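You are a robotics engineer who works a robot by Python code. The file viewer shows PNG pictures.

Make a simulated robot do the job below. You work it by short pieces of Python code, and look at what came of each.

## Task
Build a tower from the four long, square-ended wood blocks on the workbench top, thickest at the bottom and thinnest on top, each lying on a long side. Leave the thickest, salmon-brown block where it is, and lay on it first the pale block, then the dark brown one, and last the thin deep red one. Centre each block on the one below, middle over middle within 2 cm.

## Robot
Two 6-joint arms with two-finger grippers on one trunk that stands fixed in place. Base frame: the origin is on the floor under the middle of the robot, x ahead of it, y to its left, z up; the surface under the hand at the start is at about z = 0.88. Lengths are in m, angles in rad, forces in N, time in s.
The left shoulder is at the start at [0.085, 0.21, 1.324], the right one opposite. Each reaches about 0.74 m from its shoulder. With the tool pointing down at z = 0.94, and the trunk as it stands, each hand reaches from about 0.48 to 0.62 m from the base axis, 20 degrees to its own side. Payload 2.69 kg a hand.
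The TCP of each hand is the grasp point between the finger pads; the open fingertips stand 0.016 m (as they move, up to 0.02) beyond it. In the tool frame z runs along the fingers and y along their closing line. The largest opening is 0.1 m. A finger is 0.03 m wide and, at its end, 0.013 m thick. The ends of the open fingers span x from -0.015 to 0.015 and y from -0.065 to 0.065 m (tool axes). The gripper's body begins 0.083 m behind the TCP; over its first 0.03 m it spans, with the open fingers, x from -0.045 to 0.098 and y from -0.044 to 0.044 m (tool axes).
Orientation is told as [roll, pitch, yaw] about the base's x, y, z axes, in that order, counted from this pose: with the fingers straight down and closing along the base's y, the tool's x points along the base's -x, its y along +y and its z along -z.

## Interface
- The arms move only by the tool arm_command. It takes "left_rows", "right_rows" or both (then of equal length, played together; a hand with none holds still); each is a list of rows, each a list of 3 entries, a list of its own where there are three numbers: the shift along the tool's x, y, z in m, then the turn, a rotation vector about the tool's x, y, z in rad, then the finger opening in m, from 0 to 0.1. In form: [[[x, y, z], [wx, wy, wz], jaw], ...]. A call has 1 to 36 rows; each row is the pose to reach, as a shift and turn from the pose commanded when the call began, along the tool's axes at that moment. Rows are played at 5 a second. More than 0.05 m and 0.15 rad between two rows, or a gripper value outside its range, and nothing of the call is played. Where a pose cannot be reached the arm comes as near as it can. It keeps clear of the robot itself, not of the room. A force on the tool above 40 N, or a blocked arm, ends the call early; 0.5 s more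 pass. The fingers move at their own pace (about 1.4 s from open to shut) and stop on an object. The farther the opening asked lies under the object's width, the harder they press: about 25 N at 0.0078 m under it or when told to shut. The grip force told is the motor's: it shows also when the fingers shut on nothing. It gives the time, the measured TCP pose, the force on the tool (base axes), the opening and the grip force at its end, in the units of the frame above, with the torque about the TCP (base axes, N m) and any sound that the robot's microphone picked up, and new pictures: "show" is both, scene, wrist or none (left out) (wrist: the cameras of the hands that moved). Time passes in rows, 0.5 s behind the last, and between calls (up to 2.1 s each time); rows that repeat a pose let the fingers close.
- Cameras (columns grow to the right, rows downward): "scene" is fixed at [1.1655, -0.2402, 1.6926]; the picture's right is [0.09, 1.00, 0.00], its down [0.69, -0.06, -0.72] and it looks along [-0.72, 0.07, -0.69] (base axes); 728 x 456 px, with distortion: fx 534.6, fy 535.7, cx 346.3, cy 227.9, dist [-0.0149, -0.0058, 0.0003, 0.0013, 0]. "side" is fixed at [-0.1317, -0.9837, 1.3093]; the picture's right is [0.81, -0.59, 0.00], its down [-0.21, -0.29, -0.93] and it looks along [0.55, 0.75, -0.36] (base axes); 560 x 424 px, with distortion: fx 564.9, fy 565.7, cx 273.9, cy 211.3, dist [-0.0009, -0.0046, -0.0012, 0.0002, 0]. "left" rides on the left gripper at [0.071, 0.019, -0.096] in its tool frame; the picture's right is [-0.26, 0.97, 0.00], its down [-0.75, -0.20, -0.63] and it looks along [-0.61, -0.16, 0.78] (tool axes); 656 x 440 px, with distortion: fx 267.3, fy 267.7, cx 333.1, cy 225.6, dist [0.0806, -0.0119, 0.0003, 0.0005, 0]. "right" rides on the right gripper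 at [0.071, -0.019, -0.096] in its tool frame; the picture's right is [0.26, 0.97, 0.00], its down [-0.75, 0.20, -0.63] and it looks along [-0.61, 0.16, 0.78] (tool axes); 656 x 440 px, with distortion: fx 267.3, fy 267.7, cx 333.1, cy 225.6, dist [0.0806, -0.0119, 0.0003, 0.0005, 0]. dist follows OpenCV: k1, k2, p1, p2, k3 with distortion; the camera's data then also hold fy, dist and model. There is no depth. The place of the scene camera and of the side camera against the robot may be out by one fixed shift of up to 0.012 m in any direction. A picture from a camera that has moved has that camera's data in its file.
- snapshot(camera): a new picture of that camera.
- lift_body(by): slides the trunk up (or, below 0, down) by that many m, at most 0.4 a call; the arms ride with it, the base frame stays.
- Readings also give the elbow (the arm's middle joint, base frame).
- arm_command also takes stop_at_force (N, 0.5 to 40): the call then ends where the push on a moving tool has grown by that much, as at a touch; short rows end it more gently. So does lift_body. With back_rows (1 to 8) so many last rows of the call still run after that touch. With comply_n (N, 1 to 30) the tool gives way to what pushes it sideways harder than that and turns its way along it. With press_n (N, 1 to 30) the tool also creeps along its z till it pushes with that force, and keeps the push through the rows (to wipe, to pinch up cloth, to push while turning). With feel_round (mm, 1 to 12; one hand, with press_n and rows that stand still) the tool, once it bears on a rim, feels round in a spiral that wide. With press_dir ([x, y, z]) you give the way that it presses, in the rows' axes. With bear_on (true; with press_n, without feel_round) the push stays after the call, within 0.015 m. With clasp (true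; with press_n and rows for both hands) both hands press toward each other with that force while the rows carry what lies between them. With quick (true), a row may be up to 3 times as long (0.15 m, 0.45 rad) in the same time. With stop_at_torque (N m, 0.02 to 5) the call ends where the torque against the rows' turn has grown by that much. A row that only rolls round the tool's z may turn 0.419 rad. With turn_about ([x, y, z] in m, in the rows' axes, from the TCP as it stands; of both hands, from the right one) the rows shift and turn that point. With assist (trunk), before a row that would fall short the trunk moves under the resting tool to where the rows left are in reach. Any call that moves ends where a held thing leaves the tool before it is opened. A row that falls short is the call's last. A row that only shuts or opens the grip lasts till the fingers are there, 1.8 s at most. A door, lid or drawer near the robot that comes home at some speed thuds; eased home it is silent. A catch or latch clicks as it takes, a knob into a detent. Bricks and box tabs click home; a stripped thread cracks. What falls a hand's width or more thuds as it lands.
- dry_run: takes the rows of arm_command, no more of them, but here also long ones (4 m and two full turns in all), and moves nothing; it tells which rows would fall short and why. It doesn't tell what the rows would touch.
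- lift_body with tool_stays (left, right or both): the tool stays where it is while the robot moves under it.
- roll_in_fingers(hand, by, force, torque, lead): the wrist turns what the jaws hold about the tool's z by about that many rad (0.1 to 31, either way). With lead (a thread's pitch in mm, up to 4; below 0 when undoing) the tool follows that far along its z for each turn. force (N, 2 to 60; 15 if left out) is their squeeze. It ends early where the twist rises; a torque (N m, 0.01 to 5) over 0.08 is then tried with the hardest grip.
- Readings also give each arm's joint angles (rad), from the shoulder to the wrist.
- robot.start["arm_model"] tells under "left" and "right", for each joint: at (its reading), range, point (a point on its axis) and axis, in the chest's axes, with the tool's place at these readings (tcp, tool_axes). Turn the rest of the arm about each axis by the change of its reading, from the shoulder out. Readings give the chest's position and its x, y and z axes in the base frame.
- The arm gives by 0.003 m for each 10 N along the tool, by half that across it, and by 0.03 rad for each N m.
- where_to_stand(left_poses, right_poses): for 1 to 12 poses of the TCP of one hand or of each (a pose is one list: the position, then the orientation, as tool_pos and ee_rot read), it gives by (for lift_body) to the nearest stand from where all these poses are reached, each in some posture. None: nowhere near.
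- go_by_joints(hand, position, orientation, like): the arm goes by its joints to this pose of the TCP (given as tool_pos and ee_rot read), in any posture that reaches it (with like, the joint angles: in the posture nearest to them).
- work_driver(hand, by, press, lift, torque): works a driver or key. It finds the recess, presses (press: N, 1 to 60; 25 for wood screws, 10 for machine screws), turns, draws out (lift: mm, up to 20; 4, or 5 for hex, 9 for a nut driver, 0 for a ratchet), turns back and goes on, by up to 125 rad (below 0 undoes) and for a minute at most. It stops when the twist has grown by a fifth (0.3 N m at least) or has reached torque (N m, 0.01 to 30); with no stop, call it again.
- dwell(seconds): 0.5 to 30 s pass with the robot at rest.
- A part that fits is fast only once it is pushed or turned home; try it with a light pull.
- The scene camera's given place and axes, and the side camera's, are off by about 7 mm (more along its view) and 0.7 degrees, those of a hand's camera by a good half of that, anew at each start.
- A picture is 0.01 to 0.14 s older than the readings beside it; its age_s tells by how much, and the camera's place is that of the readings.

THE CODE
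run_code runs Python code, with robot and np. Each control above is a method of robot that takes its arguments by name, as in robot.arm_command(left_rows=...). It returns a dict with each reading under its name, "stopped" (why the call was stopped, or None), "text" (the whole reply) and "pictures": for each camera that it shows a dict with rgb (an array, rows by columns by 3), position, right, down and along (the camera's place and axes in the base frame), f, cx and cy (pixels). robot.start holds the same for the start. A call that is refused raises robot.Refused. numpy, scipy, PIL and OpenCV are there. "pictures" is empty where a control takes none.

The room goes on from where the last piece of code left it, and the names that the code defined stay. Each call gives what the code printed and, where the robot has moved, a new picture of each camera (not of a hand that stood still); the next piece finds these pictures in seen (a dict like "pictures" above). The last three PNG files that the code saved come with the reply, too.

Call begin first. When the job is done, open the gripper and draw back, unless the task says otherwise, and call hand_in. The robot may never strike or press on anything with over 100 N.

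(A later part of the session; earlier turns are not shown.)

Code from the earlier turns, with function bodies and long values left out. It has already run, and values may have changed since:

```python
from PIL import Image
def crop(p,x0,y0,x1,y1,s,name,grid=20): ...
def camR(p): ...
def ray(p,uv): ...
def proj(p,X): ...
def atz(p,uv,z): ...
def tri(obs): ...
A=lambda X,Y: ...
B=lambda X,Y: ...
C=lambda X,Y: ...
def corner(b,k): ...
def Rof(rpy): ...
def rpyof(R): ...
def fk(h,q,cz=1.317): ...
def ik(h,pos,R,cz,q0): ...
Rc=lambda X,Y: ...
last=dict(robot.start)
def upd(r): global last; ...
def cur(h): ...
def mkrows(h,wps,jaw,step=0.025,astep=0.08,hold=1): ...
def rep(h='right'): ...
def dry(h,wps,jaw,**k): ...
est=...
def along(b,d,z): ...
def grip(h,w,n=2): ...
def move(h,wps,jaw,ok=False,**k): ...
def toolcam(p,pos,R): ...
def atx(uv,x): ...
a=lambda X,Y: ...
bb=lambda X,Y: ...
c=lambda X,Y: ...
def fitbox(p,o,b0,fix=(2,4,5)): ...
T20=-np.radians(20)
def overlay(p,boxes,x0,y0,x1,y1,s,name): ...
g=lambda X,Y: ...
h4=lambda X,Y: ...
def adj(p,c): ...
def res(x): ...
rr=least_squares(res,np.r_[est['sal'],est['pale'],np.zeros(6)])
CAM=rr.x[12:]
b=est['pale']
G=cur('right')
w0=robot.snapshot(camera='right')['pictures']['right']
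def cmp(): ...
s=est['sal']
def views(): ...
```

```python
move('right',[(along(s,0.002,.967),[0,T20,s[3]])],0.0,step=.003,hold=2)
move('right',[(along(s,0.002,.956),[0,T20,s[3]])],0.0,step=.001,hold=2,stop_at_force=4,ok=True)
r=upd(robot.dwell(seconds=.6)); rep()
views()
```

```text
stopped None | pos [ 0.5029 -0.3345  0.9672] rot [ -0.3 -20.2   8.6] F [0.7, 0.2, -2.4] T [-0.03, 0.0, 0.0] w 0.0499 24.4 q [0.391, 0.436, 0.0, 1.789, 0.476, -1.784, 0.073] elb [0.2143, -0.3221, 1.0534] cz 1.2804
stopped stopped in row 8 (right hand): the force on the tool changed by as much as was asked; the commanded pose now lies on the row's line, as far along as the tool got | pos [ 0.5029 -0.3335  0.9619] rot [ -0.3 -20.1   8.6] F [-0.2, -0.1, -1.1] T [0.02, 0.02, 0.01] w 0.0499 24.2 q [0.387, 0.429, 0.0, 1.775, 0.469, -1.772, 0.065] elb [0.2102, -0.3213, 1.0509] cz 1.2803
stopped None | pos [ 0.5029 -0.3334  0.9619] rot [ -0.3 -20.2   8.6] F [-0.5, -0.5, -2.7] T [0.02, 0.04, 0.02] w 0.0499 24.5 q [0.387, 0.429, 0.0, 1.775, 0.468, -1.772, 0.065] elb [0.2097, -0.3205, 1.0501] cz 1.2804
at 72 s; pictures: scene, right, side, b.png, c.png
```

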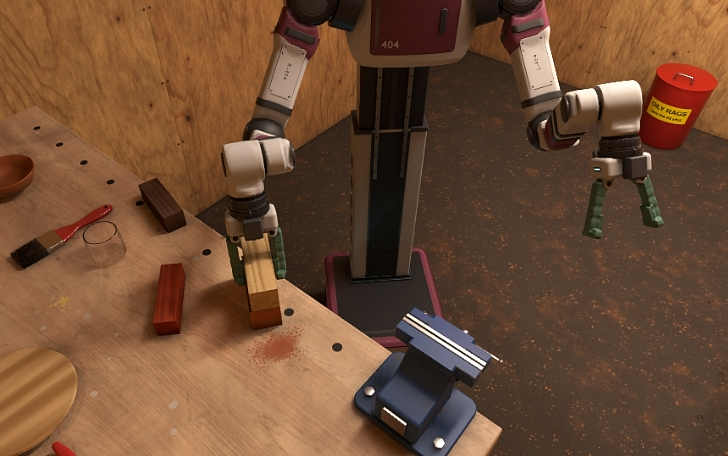

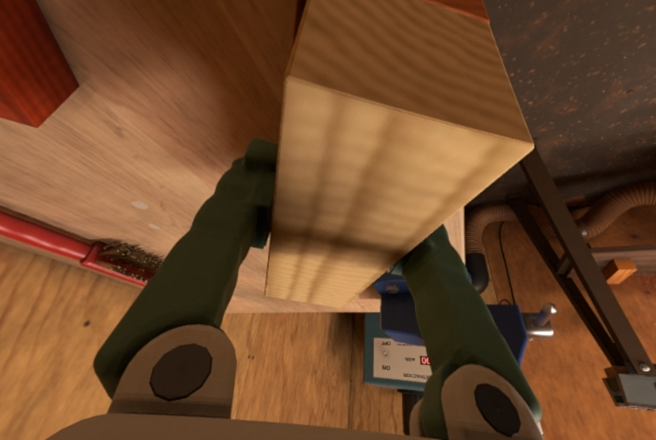

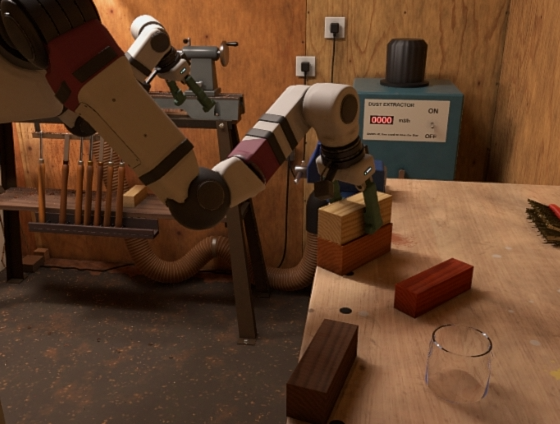

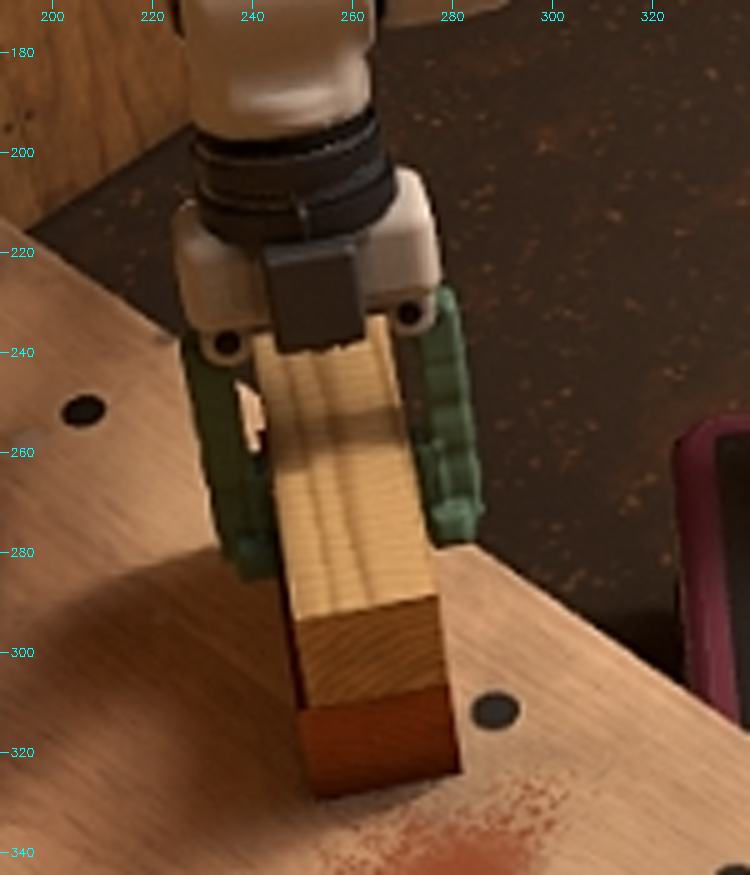

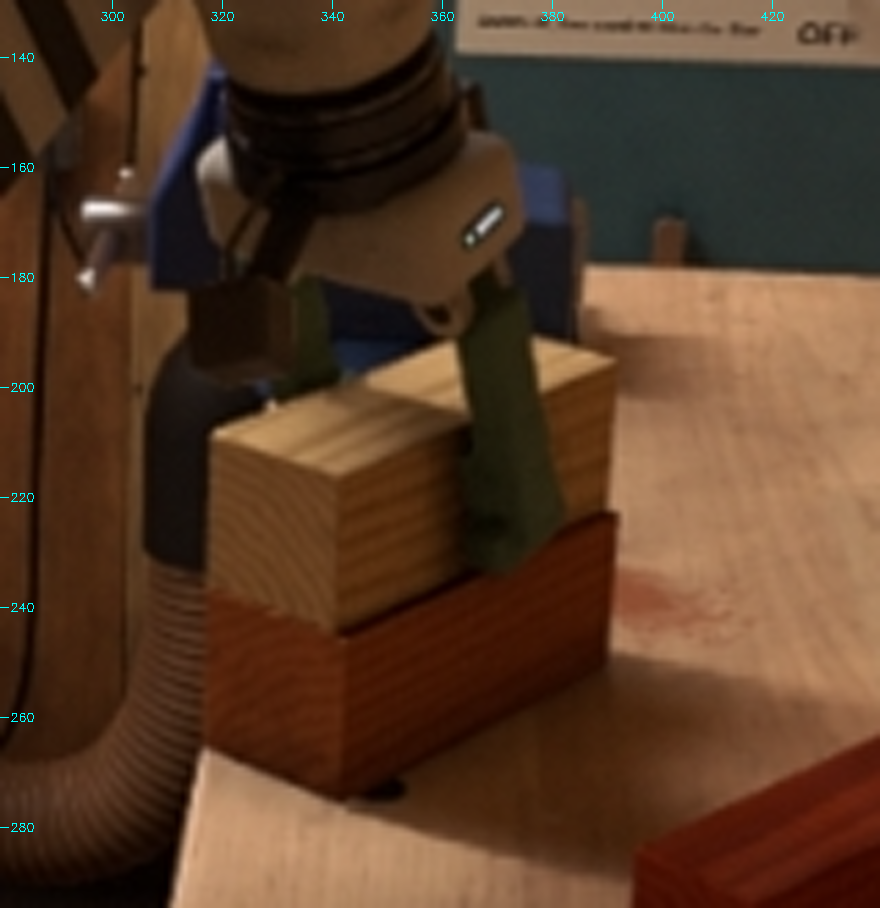

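```python
grip('right',0.08,2)
p,R=cur('right')
move('right',[(p+[0,0,.03],[0,T20,s[3]])],0.08,step=.008,hold=1)
r=upd(robot.lift_body(by=0.06)); rep()
views()
b=est['dark']; print(b)
T15=-np.radians(15)
wp=[([.40,-.45,1.05],[0,T15,.35]),(along(b,-.03,1.02),[0,T15,b[3]])]
dry('right',wp+[(along(b,0,.905),[0,T15,b[3]])],0.08);
for pos,yaw in [(along(b,-.03,1.02),b[3]),(along(b,0,.905),b[3]),([.35,-.5,.92],.4),([.40,-.43,1.03],.3),(along(s,0,1.03),s[3]),(along(s,0,1.01),s[3])]:
    q,e=ik('right',np.array(pos),Rof([0,T15,yaw]),1.34,[.3,.8,0,1.5,.8,-1.5,0]); pts=fk('right',q,1.34)[2]
    print(np.array(pos),round(e,4),q.round(2),pts[3].round(3),pts[5].round(3))
```

```text
stopped None | pos [ 0.5025 -0.3341  0.9604] rot [ -0.3 -20.1   8.6] F [-0.1, 0.8, 0.0] T [-0.04, 0.0, 0.02] w 0.0799 0.0 q [0.386, 0.429, 0.0, 1.777, 0.469, -1.772, 0.065] elb [0.2128, -0.3233, 1.0503] cz 1.2804
stopped None | pos [ 0.5033 -0.3332  0.992 ] rot [ -0.4 -20.2   8.6] F [-1.4, 0.6, -0.8] T [-0.01, -0.05, 0.0] w 0.0799 0.1 q [0.424, 0.475, 0.0, 1.84, 0.525, -1.857, 0.117] elb [0.219, -0.3316, 1.0615] cz 1.2811
stopped None | pos [ 0.5022 -0.3339  1.0517] rot [ -0.2 -20.1   8.6] F [-0.2, 0.5, 1.0] T [0.04, 0.02, 0.06] w 0.0799 0.0 q [0.422, 0.476, 0.0, 1.838, 0.529, -1.854, 0.117] elb [0.2194, -0.3319, 1.1221] cz 1.341
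[ 0.2363 -0.5627  0.8785  0.5705  0.1369  0.0442]
every row is in reach
[ 0.2111 -0.5789  1.02  ] 0.0 [-1.    1.9   0.    1.6   2.53 -0.51 -1.34] [ 0.076 -0.49   1.416] [ 0.166 -0.607  1.218]
[ 0.2363 -0.5627  0.905 ] 0.0 [-0.41  1.12  0.    1.49  1.4  -0.97 -0.89] [ 0.009 -0.469  1.222] [ 0.192 -0.591  1.103]
[ 0.35 -0.5   0.92] 0.0 [-0.11  0.91  0.    1.6   1.02 -1.24 -0.44] [ 0.07  -0.439  1.162] [ 0.301 -0.521  1.118]
[ 0.4  -0.43  1.03] 0.0 [ 0.03  0.99  0.    1.98  1.02 -1.56  0.06] [ 0.104 -0.452  1.183] [ 0.349 -0.446  1.228]
[ 0.502  -0.3352  1.03  ] 0.0 [ 0.46  0.44  0.    1.72  0.49 -1.88  0.07] [ 0.228 -0.322  1.121] [ 0.449 -0.343  1.228]
[ 0.502  -0.3352  1.01  ] 0.0 [ 0.43  0.41  0.    1.68  0.45 -1.82  0.03] [ 0.223 -0.316  1.115] [ 0.449 -0.343  1.208]
at 75 s; pictures: scene, right, left, side, b.png, c.png
```

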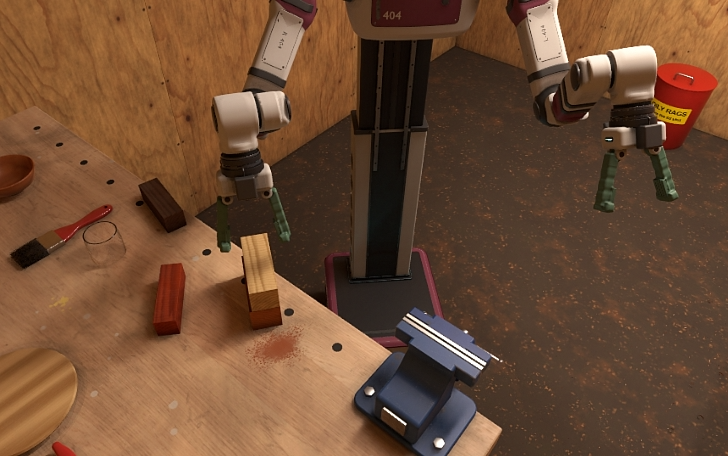

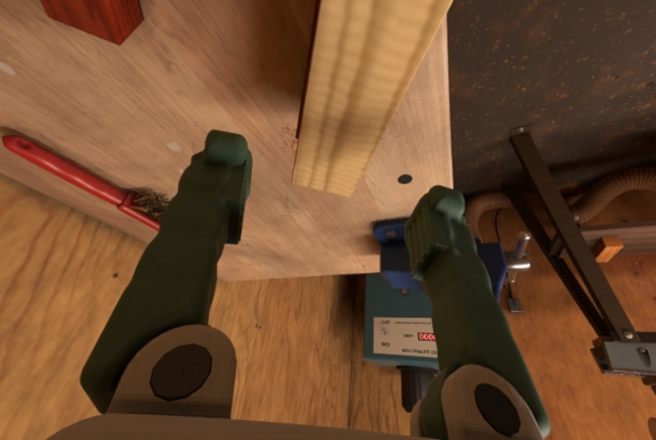

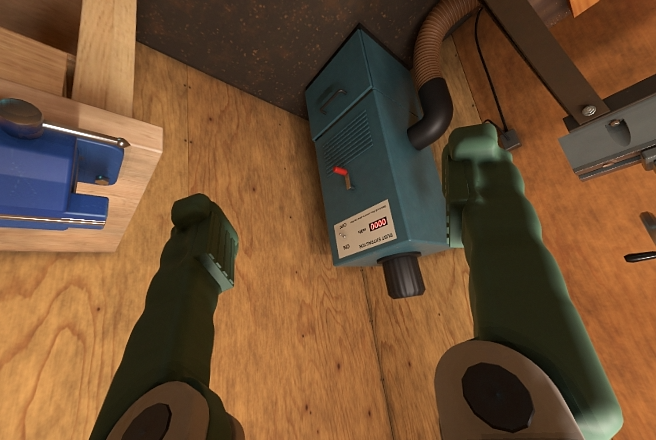

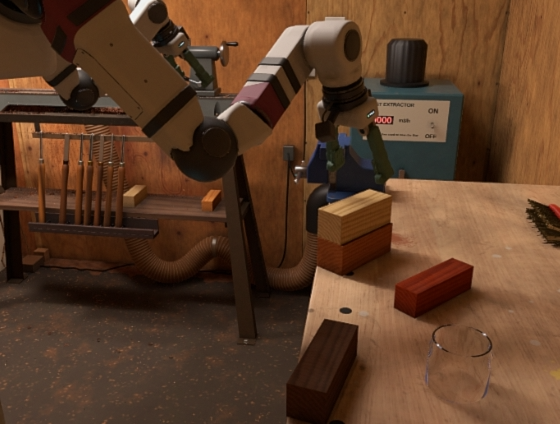

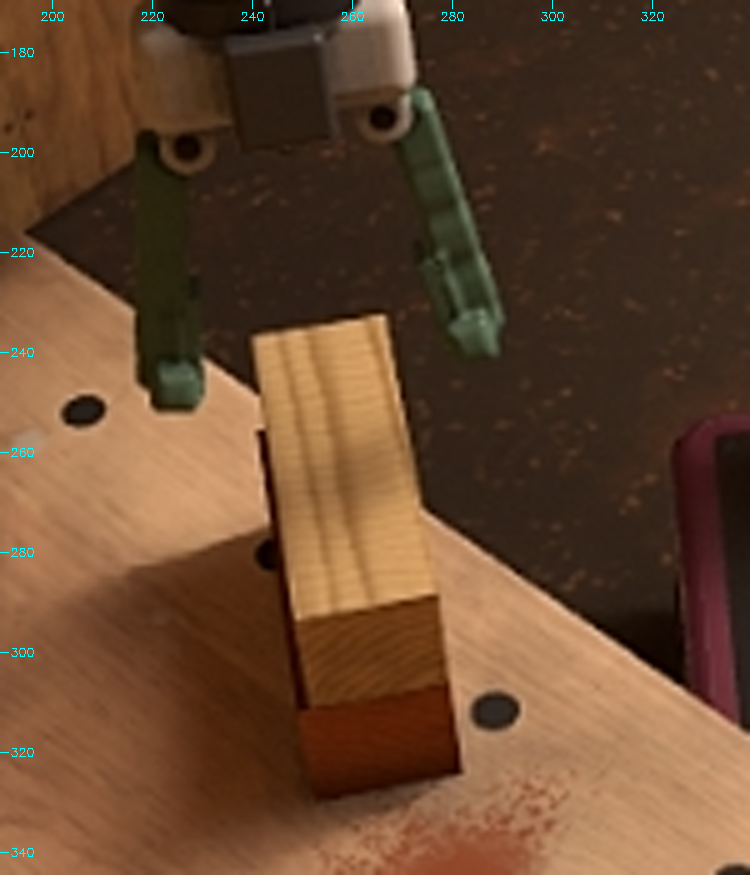

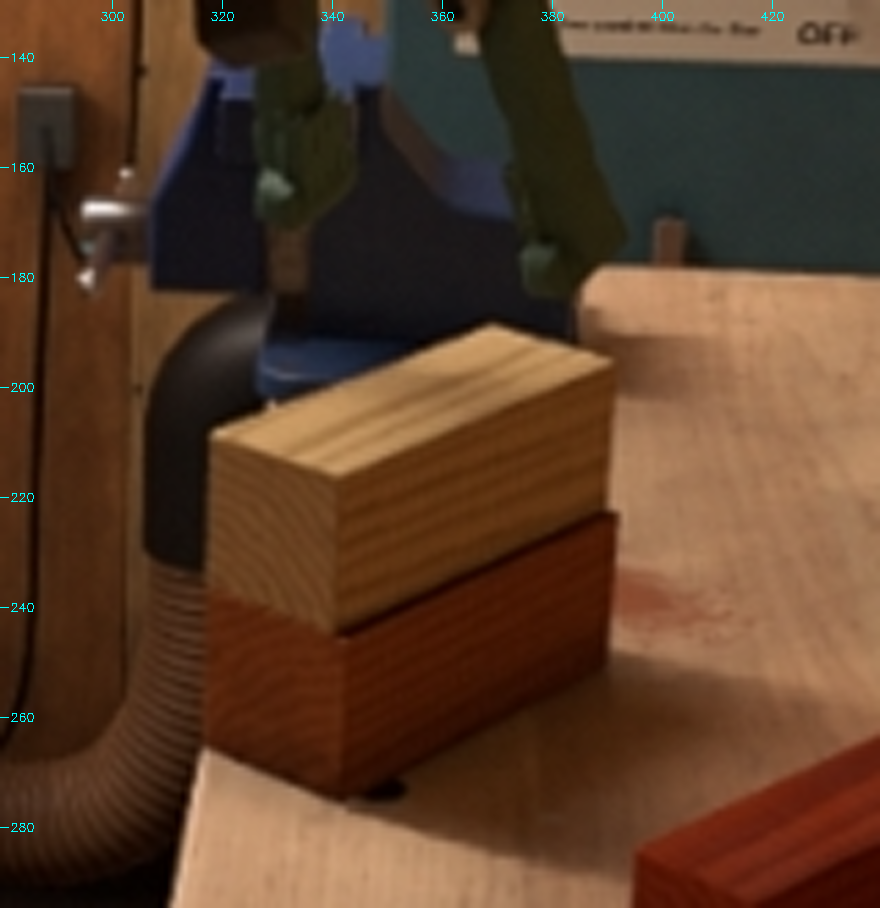

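```python
r=upd(robot.lift_body(by=0.035)); rep()
T10=-np.radians(10); cz=last['chest position'][2]
wp=[([.42,-.44,1.06],[0,T15,.3]),([.31,-.515,1.0],[0,T10,.5]),(along(b,-.012,.975),[0,T10,b[3]])]
q=last['right_joint angles']
for pos,rpy in wp+[(along(b,0,.905),[0,T10,b[3]]),(along(s,0,1.03),[0,T10,s[3]]),(along(s,0,1.01),[0,T10,s[3]])]:
    q,e=ik('right',np.array(pos),Rof(rpy),cz,q); pts=fk('right',q,cz)[2]
    print(np.array(pos),round(e,4),q.round(2),pts[3].round(3),pts[5].round(3))
r=dry('right',wp,0.075)
assert 'every row' in r['text']
r=move('right',wp,0.075,step=.015,astep=.05,hold=3,show='wrist')
P4=r['pictures']['right']
overlay(adj(P4,CAM),est.values(),50,0,560,300,2.2,'a.png')
crop(P4,230,0,490,260,4,'b.png')
```

```text
stopped None | pos [ 0.5024 -0.3337  1.087 ] rot [ -0.3 -20.1   8.6] F [-0.8, 0.6, 0.5] T [-0.02, 0.04, -0.01] w 0.0799 0.0 q [0.426, 0.478, 0.0, 1.841, 0.531, -1.861, 0.12] elb [0.22, -0.3329, 1.1581] cz 1.3735
[ 0.42 -0.44  1.06] 0.0 [ 0.11  0.94  0.    1.87  0.99 -1.59 -0.02] [ 0.126 -0.443  1.208] [ 0.369 -0.456  1.258]
[ 0.31  -0.515  1.   ] 0.0 [-0.26  1.15  0.    1.77  1.2  -1.24 -0.41] [ 0.042 -0.475  1.257] [ 0.279 -0.532  1.202]
[ 0.2262 -0.5692  0.975 ] 0.0 [-0.52  1.27  0.    1.62  1.42 -0.96 -0.75] [ 0.004 -0.484  1.299] [ 0.196 -0.588  1.177]
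[ 0.2363 -0.5627  0.905 ] 0.0 [-0.3   0.98  0.    1.38  1.2  -1.07 -0.9 ] [ 0.024 -0.45   1.216] [ 0.206 -0.582  1.107]
[ 0.502  -0.3352  1.03  ] 0.0 [ 0.48  0.38  0.    1.56  0.42 -1.84 -0.  ] [ 0.236 -0.306  1.153] [ 0.467 -0.34   1.232]
[ 0.502  -0.3352  1.01  ] 0.0 [ 0.47  0.36  0.    1.5   0.39 -1.78 -0.03] [ 0.232 -0.301  1.148] [ 0.467 -0.34   1.212]
every row is in reach
stopped None | pos [ 0.2266 -0.5695  0.9744] rot [  0.5 -10.3  32.8] F [0.1, -0.1, 0.3] T [-0.02, 0.0, 0.0] w 0.0752 0.1 q [-0.501, 1.265, 0.0, 1.604, 1.435, -0.976, -0.771] elb [0.0049, -0.4866, 1.2967] cz 1.3735
at 83 s; pictures: scene, right, left, side, a.png, b.png
```

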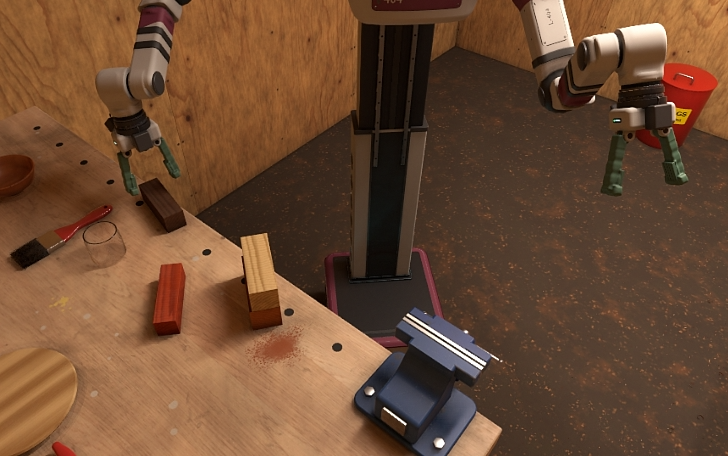

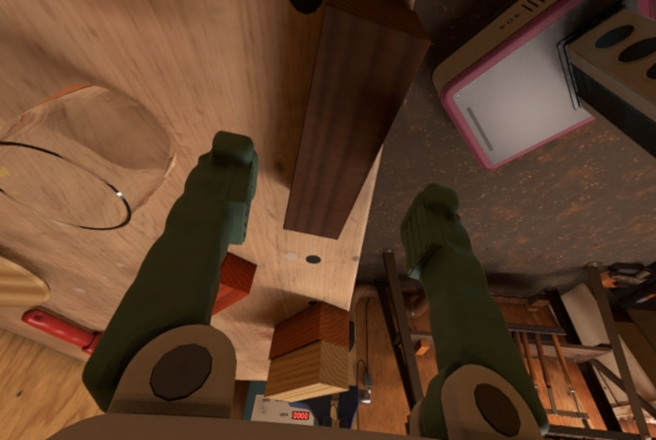

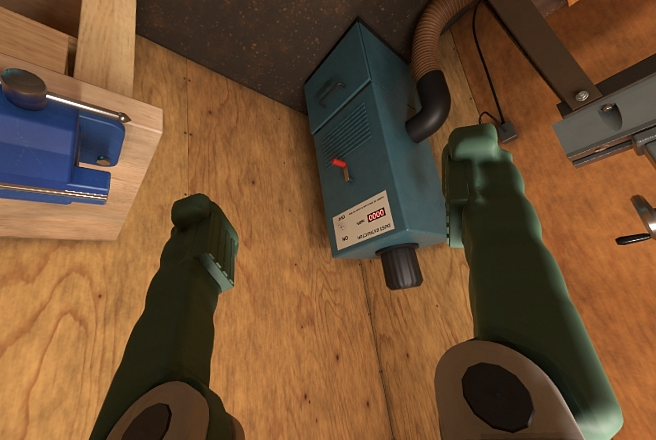

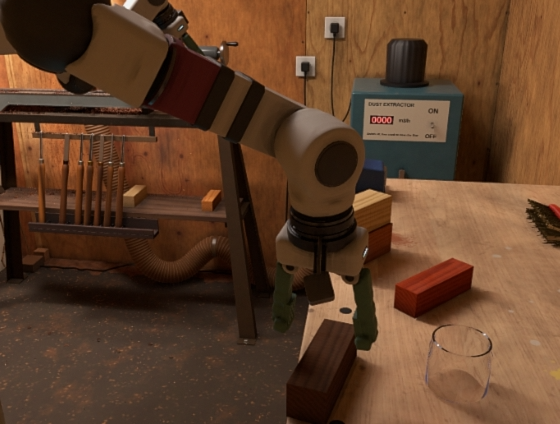

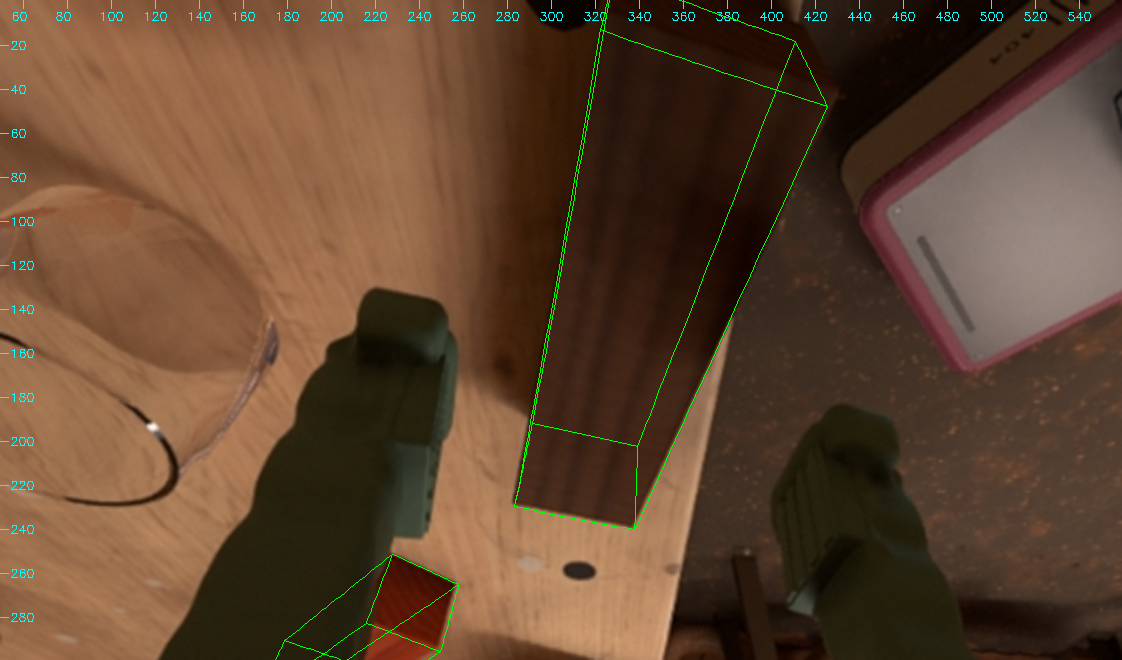

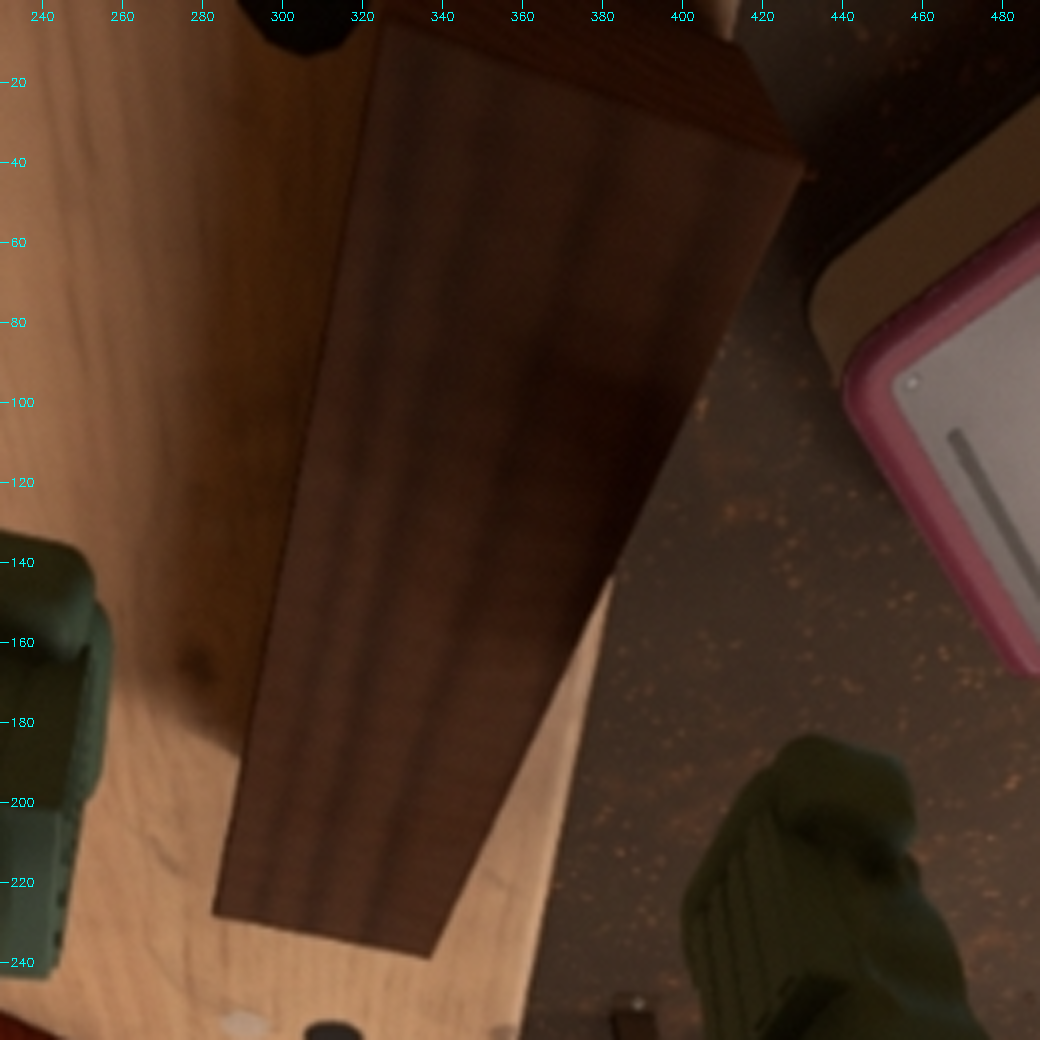

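```python
k4=lambda X,Y:(230+X/4-.5,Y/4-.5)
o=[((-1,-1,1),k4(384,22)),((-1,1,1),k4(806,163)),((-1,1,0),k4(738,46)),((1,-1,1),k4(213,913)),((1,1,1),k4(431,959))]
b,e=fitbox(adj(P4,CAM),o,[.236,-.563,.880,.57,.139,.044],fix=(2,)); print(b,e); est['dark']=b
move('right',[(along(b,-.006,.945),[0,T10,b[3]])],0.075,step=.012,hold=2)
move('right',[(along(b,0,.906),[0,T10,b[3]])],0.075,step=.01,hold=2,stop_at_force=6)
```

```text
[ 0.2339 -0.5645  0.88    0.563   0.1368  0.0438] 0.6865475820006851
stopped None | pos [ 0.2287 -0.5685  0.9452] rot [  0.2 -10.   32.4] F [0.2, 0.5, -0.2] T [0.0, 0.01, 0.01] w 0.0752 0.0 q [-0.414, 1.131, 0.0, 1.525, 1.312, -1.035, -0.805] elb [0.0105, -0.4711, 1.255] cz 1.3735
stopped None | pos [ 0.234  -0.5643  0.9059] rot [-0.1 -9.8 32.1] F [-0.2, 0.5, -0.1] T [-0.02, -0.03, -0.05] w 0.0752 0.1 q [-0.307, 0.981, 0.0, 1.386, 1.192, -1.066, -0.883] elb [0.0238, -0.451, 1.2203] cz 1.3735
at 86 s; pictures: scene, right, side
```

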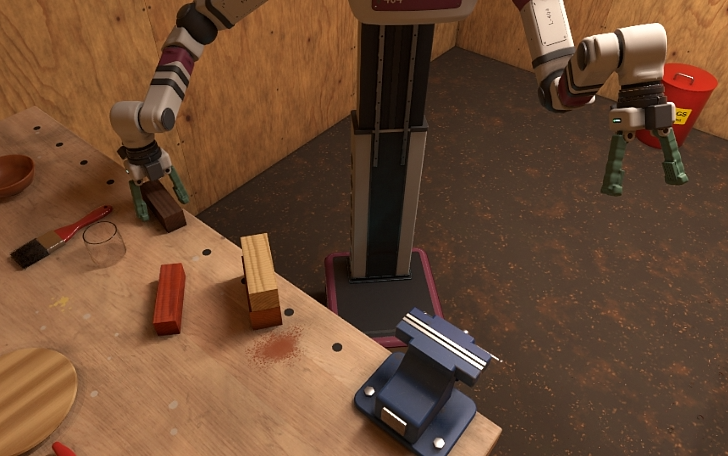

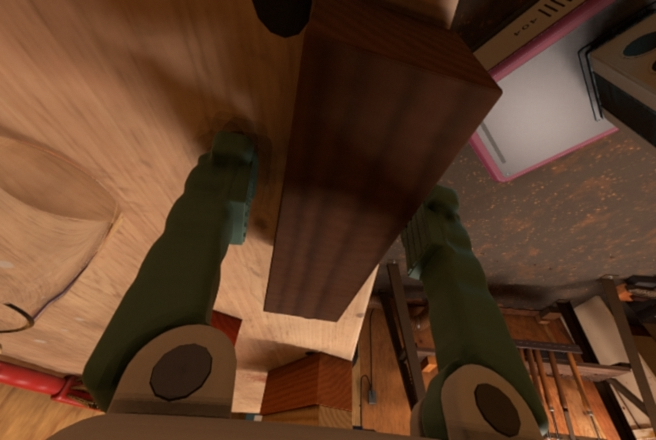

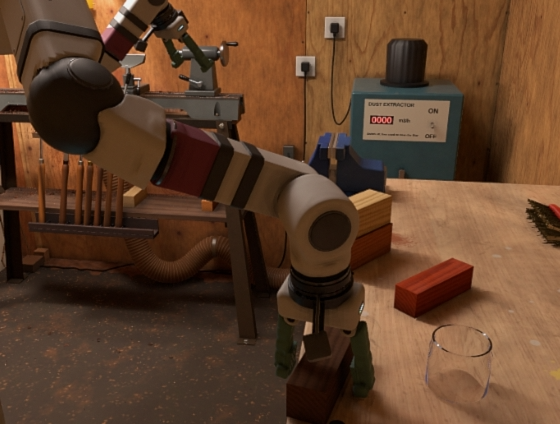

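```python
grip('right',0.0,4)
G=cur('right'); w0=robot.snapshot(camera='right')['pictures']['right']
move('right',[(G[0]+[0.002,-.002,.012],[0,T10,b[3]])],0.0,step=.004,hold=2)
move('right',[([.33,-.505,.92],[0,T10,b[3]-.05])],0.0,step=.008,hold=3)
cmp()
```

```text
stopped None | pos [ 0.2343 -0.5641  0.9056] rot [-0.1 -9.8 32.1] F [-0.6, -1.0, 1.3] T [0.04, -0.07, -0.02] w 0.0449 24.3 q [-0.305, 0.979, 0.0, 1.384, 1.19, -1.068, -0.881] elb [0.0247, -0.4497, 1.2157] cz 1.3735
stopped None | pos [ 0.2377 -0.566   0.9171] rot [-0.1 -9.8 32.1] F [-0.2, -0.2, -2.1] T [0.01, -0.01, -0.02] w 0.0449 24.1 q [-0.325, 1.021, 0.0, 1.426, 1.218, -1.073, -0.852] elb [0.021, -0.4577, 1.2263] cz 1.3735
stopped None | pos [ 0.3291 -0.5043  0.9202] rot [  0.2 -10.3  29.5] F [-0.2, 0.7, -1.3] T [0.02, -0.02, 0.0] w 0.0449 24.3 q [-0.084, 0.831, 0.0, 1.487, 0.946, -1.288, -0.625] elb [0.0755, -0.4247, 1.1802] cz 1.3735
at 93 s; pictures: scene, right, side, a.png
```

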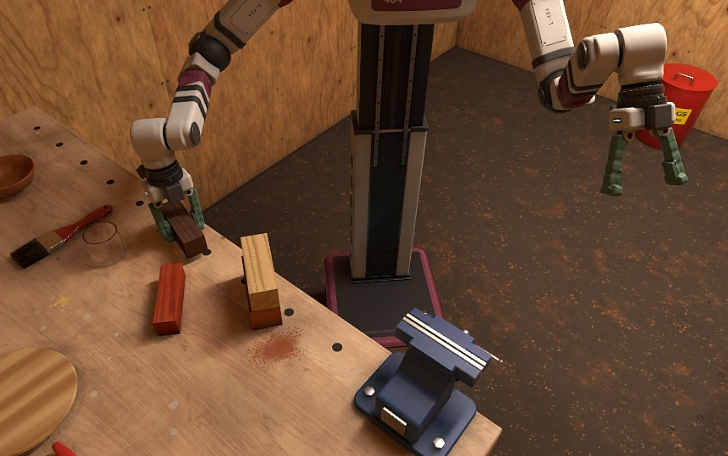

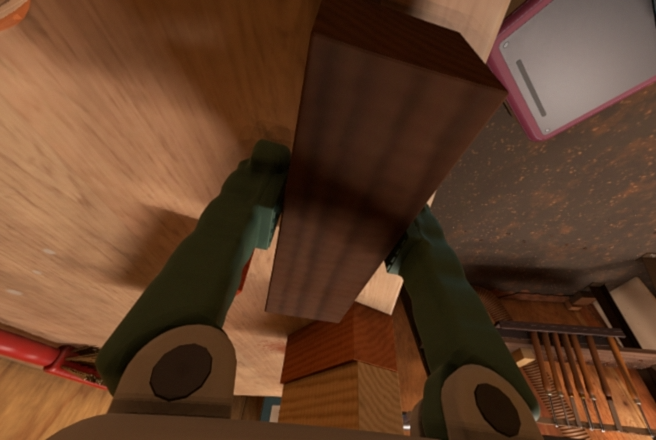

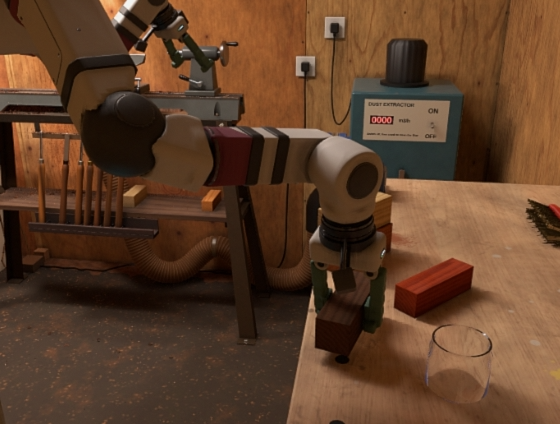

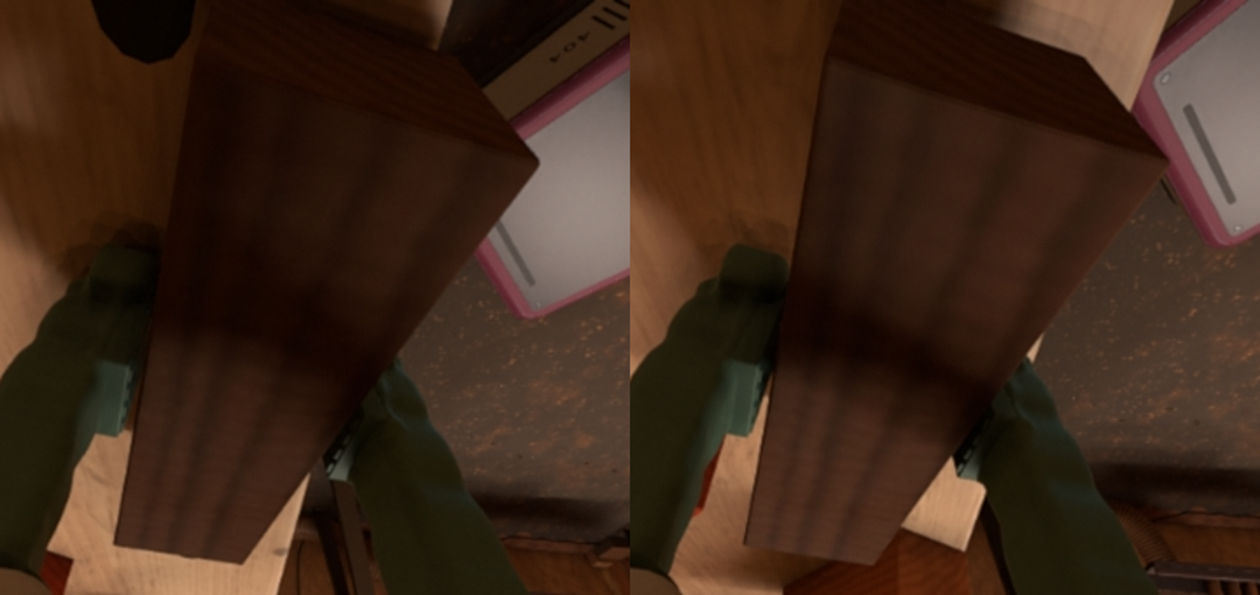

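```python
move('right',[([.335,-.50,.96],[0,T10,.45]),([.46,-.455,.975],[0,T10,.2])],0.0,step=.008,astep=.03,hold=0)
move('right',[([.495,-.44,1.03],[0,T10,s[3]]),(along(s,0.001,1.027),[0,T10,s[3]])],0.0,step=.008,astep=.03,hold=3)
def views():
    crop(robot.snapshot(camera='scene')['pictures']['scene'],180,160,330,345,5,'b.png')
    crop(robot.snapshot(camera='side')['pictures']['side'],280,110,440,295,5.5,'c.png')
cmp(); views()
```

```text
stopped None | pos [ 0.4598 -0.4562  0.9762] rot [  0.  -10.1  11.6] F [-0.6, 0.5, -1.7] T [-0.01, 0.0, -0.01] w 0.0449 24.4 q [0.335, 0.656, 0.0, 1.342, 0.682, -1.538, -0.241] elb [0.1925, -0.3796, 1.17] cz 1.3732
stopped None | pos [ 0.5043 -0.3355  1.0275] rot [ -0.1 -10.1   8.5] F [-0.1, 0.3, -1.9] T [-0.02, 0.0, -0.02] w 0.0449 24.3 q [0.483, 0.377, 0.0, 1.543, 0.408, -1.829, -0.007] elb [0.2359, -0.3044, 1.1486] cz 1.3732
at 103 s; pictures: scene, right, side, a.png, b.png, c.png
```

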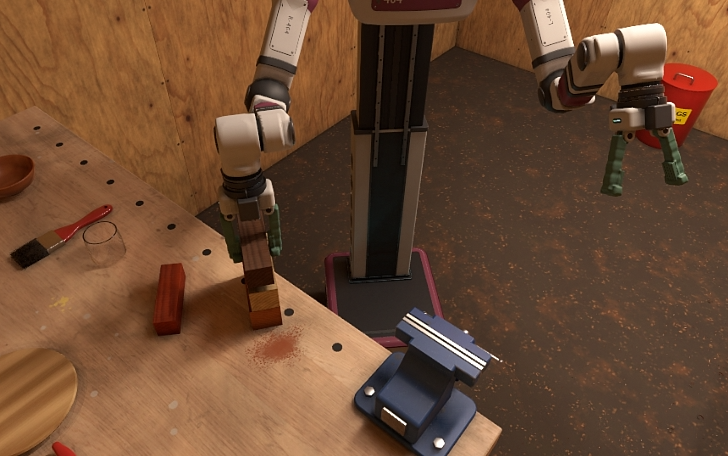

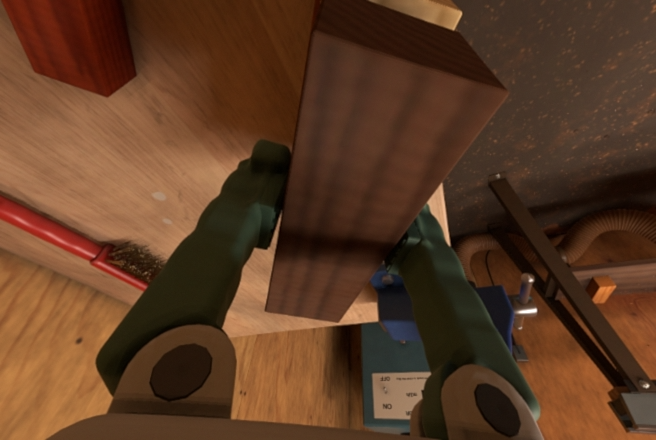

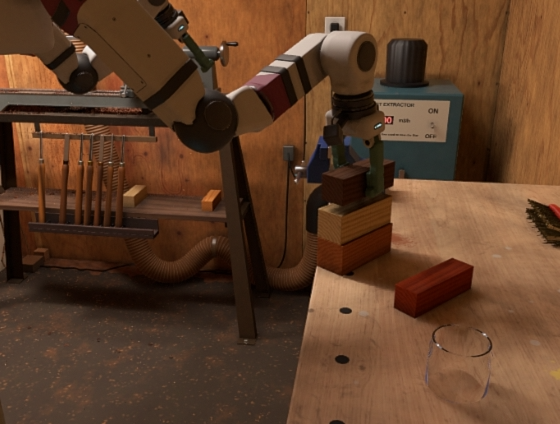

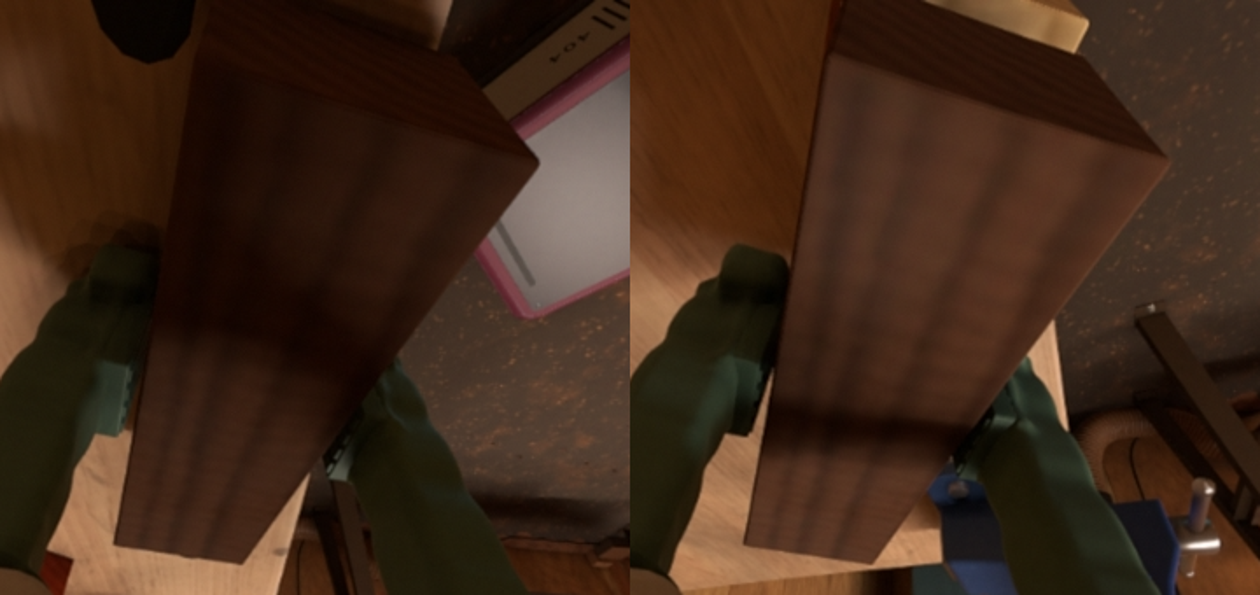

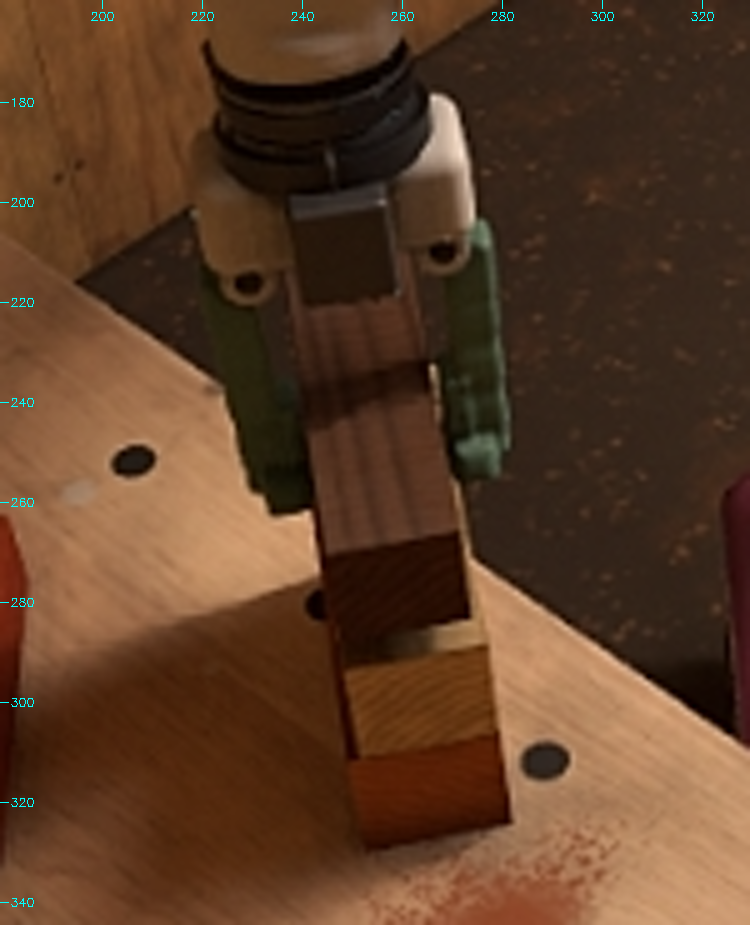

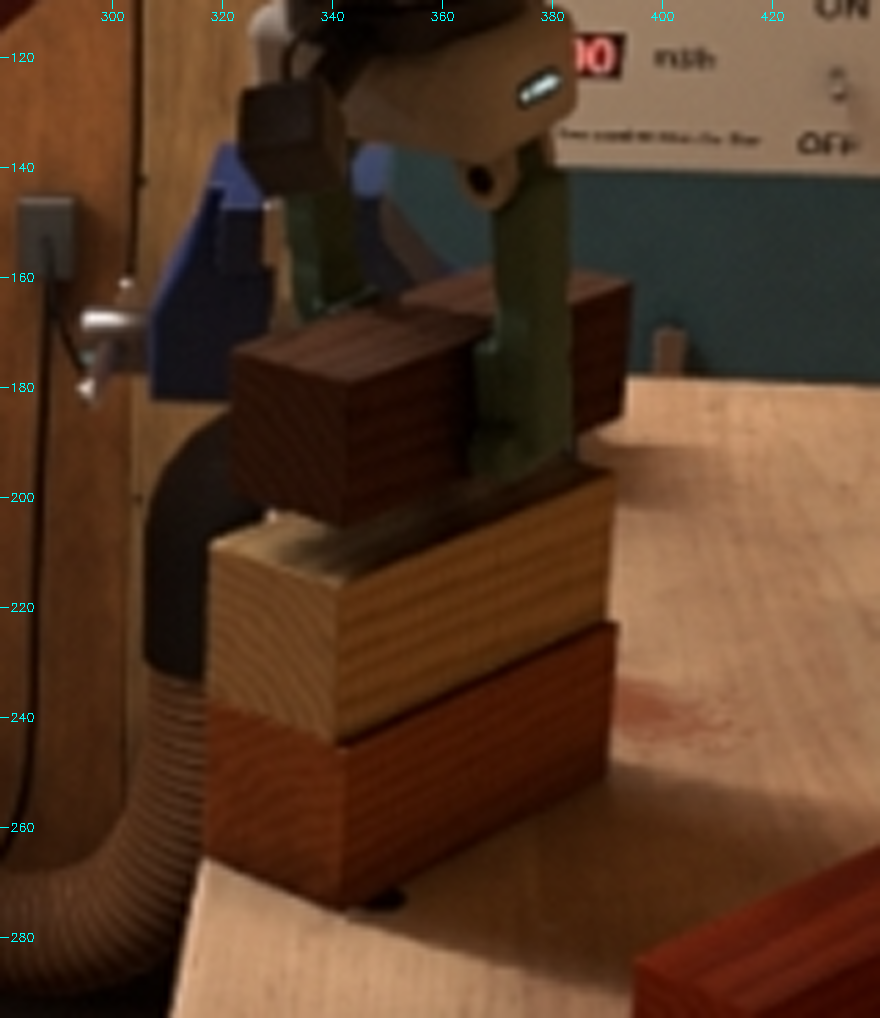

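```python
move('right',[([.5015,-.3345,1.017],[0,T10,s[3]])],0.0,step=.003,hold=2)
move('right',[([.5015,-.3345,1.005],[0,T10,s[3]])],0.0,step=.001,hold=2,stop_at_force=4,ok=True)
r=upd(robot.dwell(seconds=.6)); rep()
views()
```

```text
stopped None | pos [ 0.5    -0.3339  1.0147] rot [ -0.1 -10.    8.5] F [0.4, 0.0, -2.3] T [-0.03, 0.03, 0.02] w 0.0449 24.4 q [0.464, 0.363, 0.0, 1.532, 0.393, -1.801, -0.017] elb [0.2326, -0.3023, 1.1477] cz 1.3732
stopped stopped in row 9 (right hand): the force on the tool changed by as much as was asked; the commanded pose now lies on the row's line, as far along as the tool got | pos [ 0.5014 -0.3332  1.0099] rot [-0.1 -9.9  8.5] F [0.6, -0.4, -1.2] T [-0.04, 0.11, 0.05] w 0.0449 23.8 q [0.466, 0.358, 0.0, 1.506, 0.384, -1.782, -0.026] elb [0.2327, -0.2976, 1.1472] cz 1.3732
stopped None | pos [ 0.5013 -0.3331  1.0099] rot [-0.1 -9.9  8.6] F [0.1, 0.2, 1.2] T [-0.04, 0.0, 0.0] w 0.0449 24.3 q [0.466, 0.358, 0.0, 1.504, 0.384, -1.78, -0.028] elb [0.2347, -0.2993, 1.1505] cz 1.3744
at 107 s; pictures: scene, right, side, b.png, c.png
```

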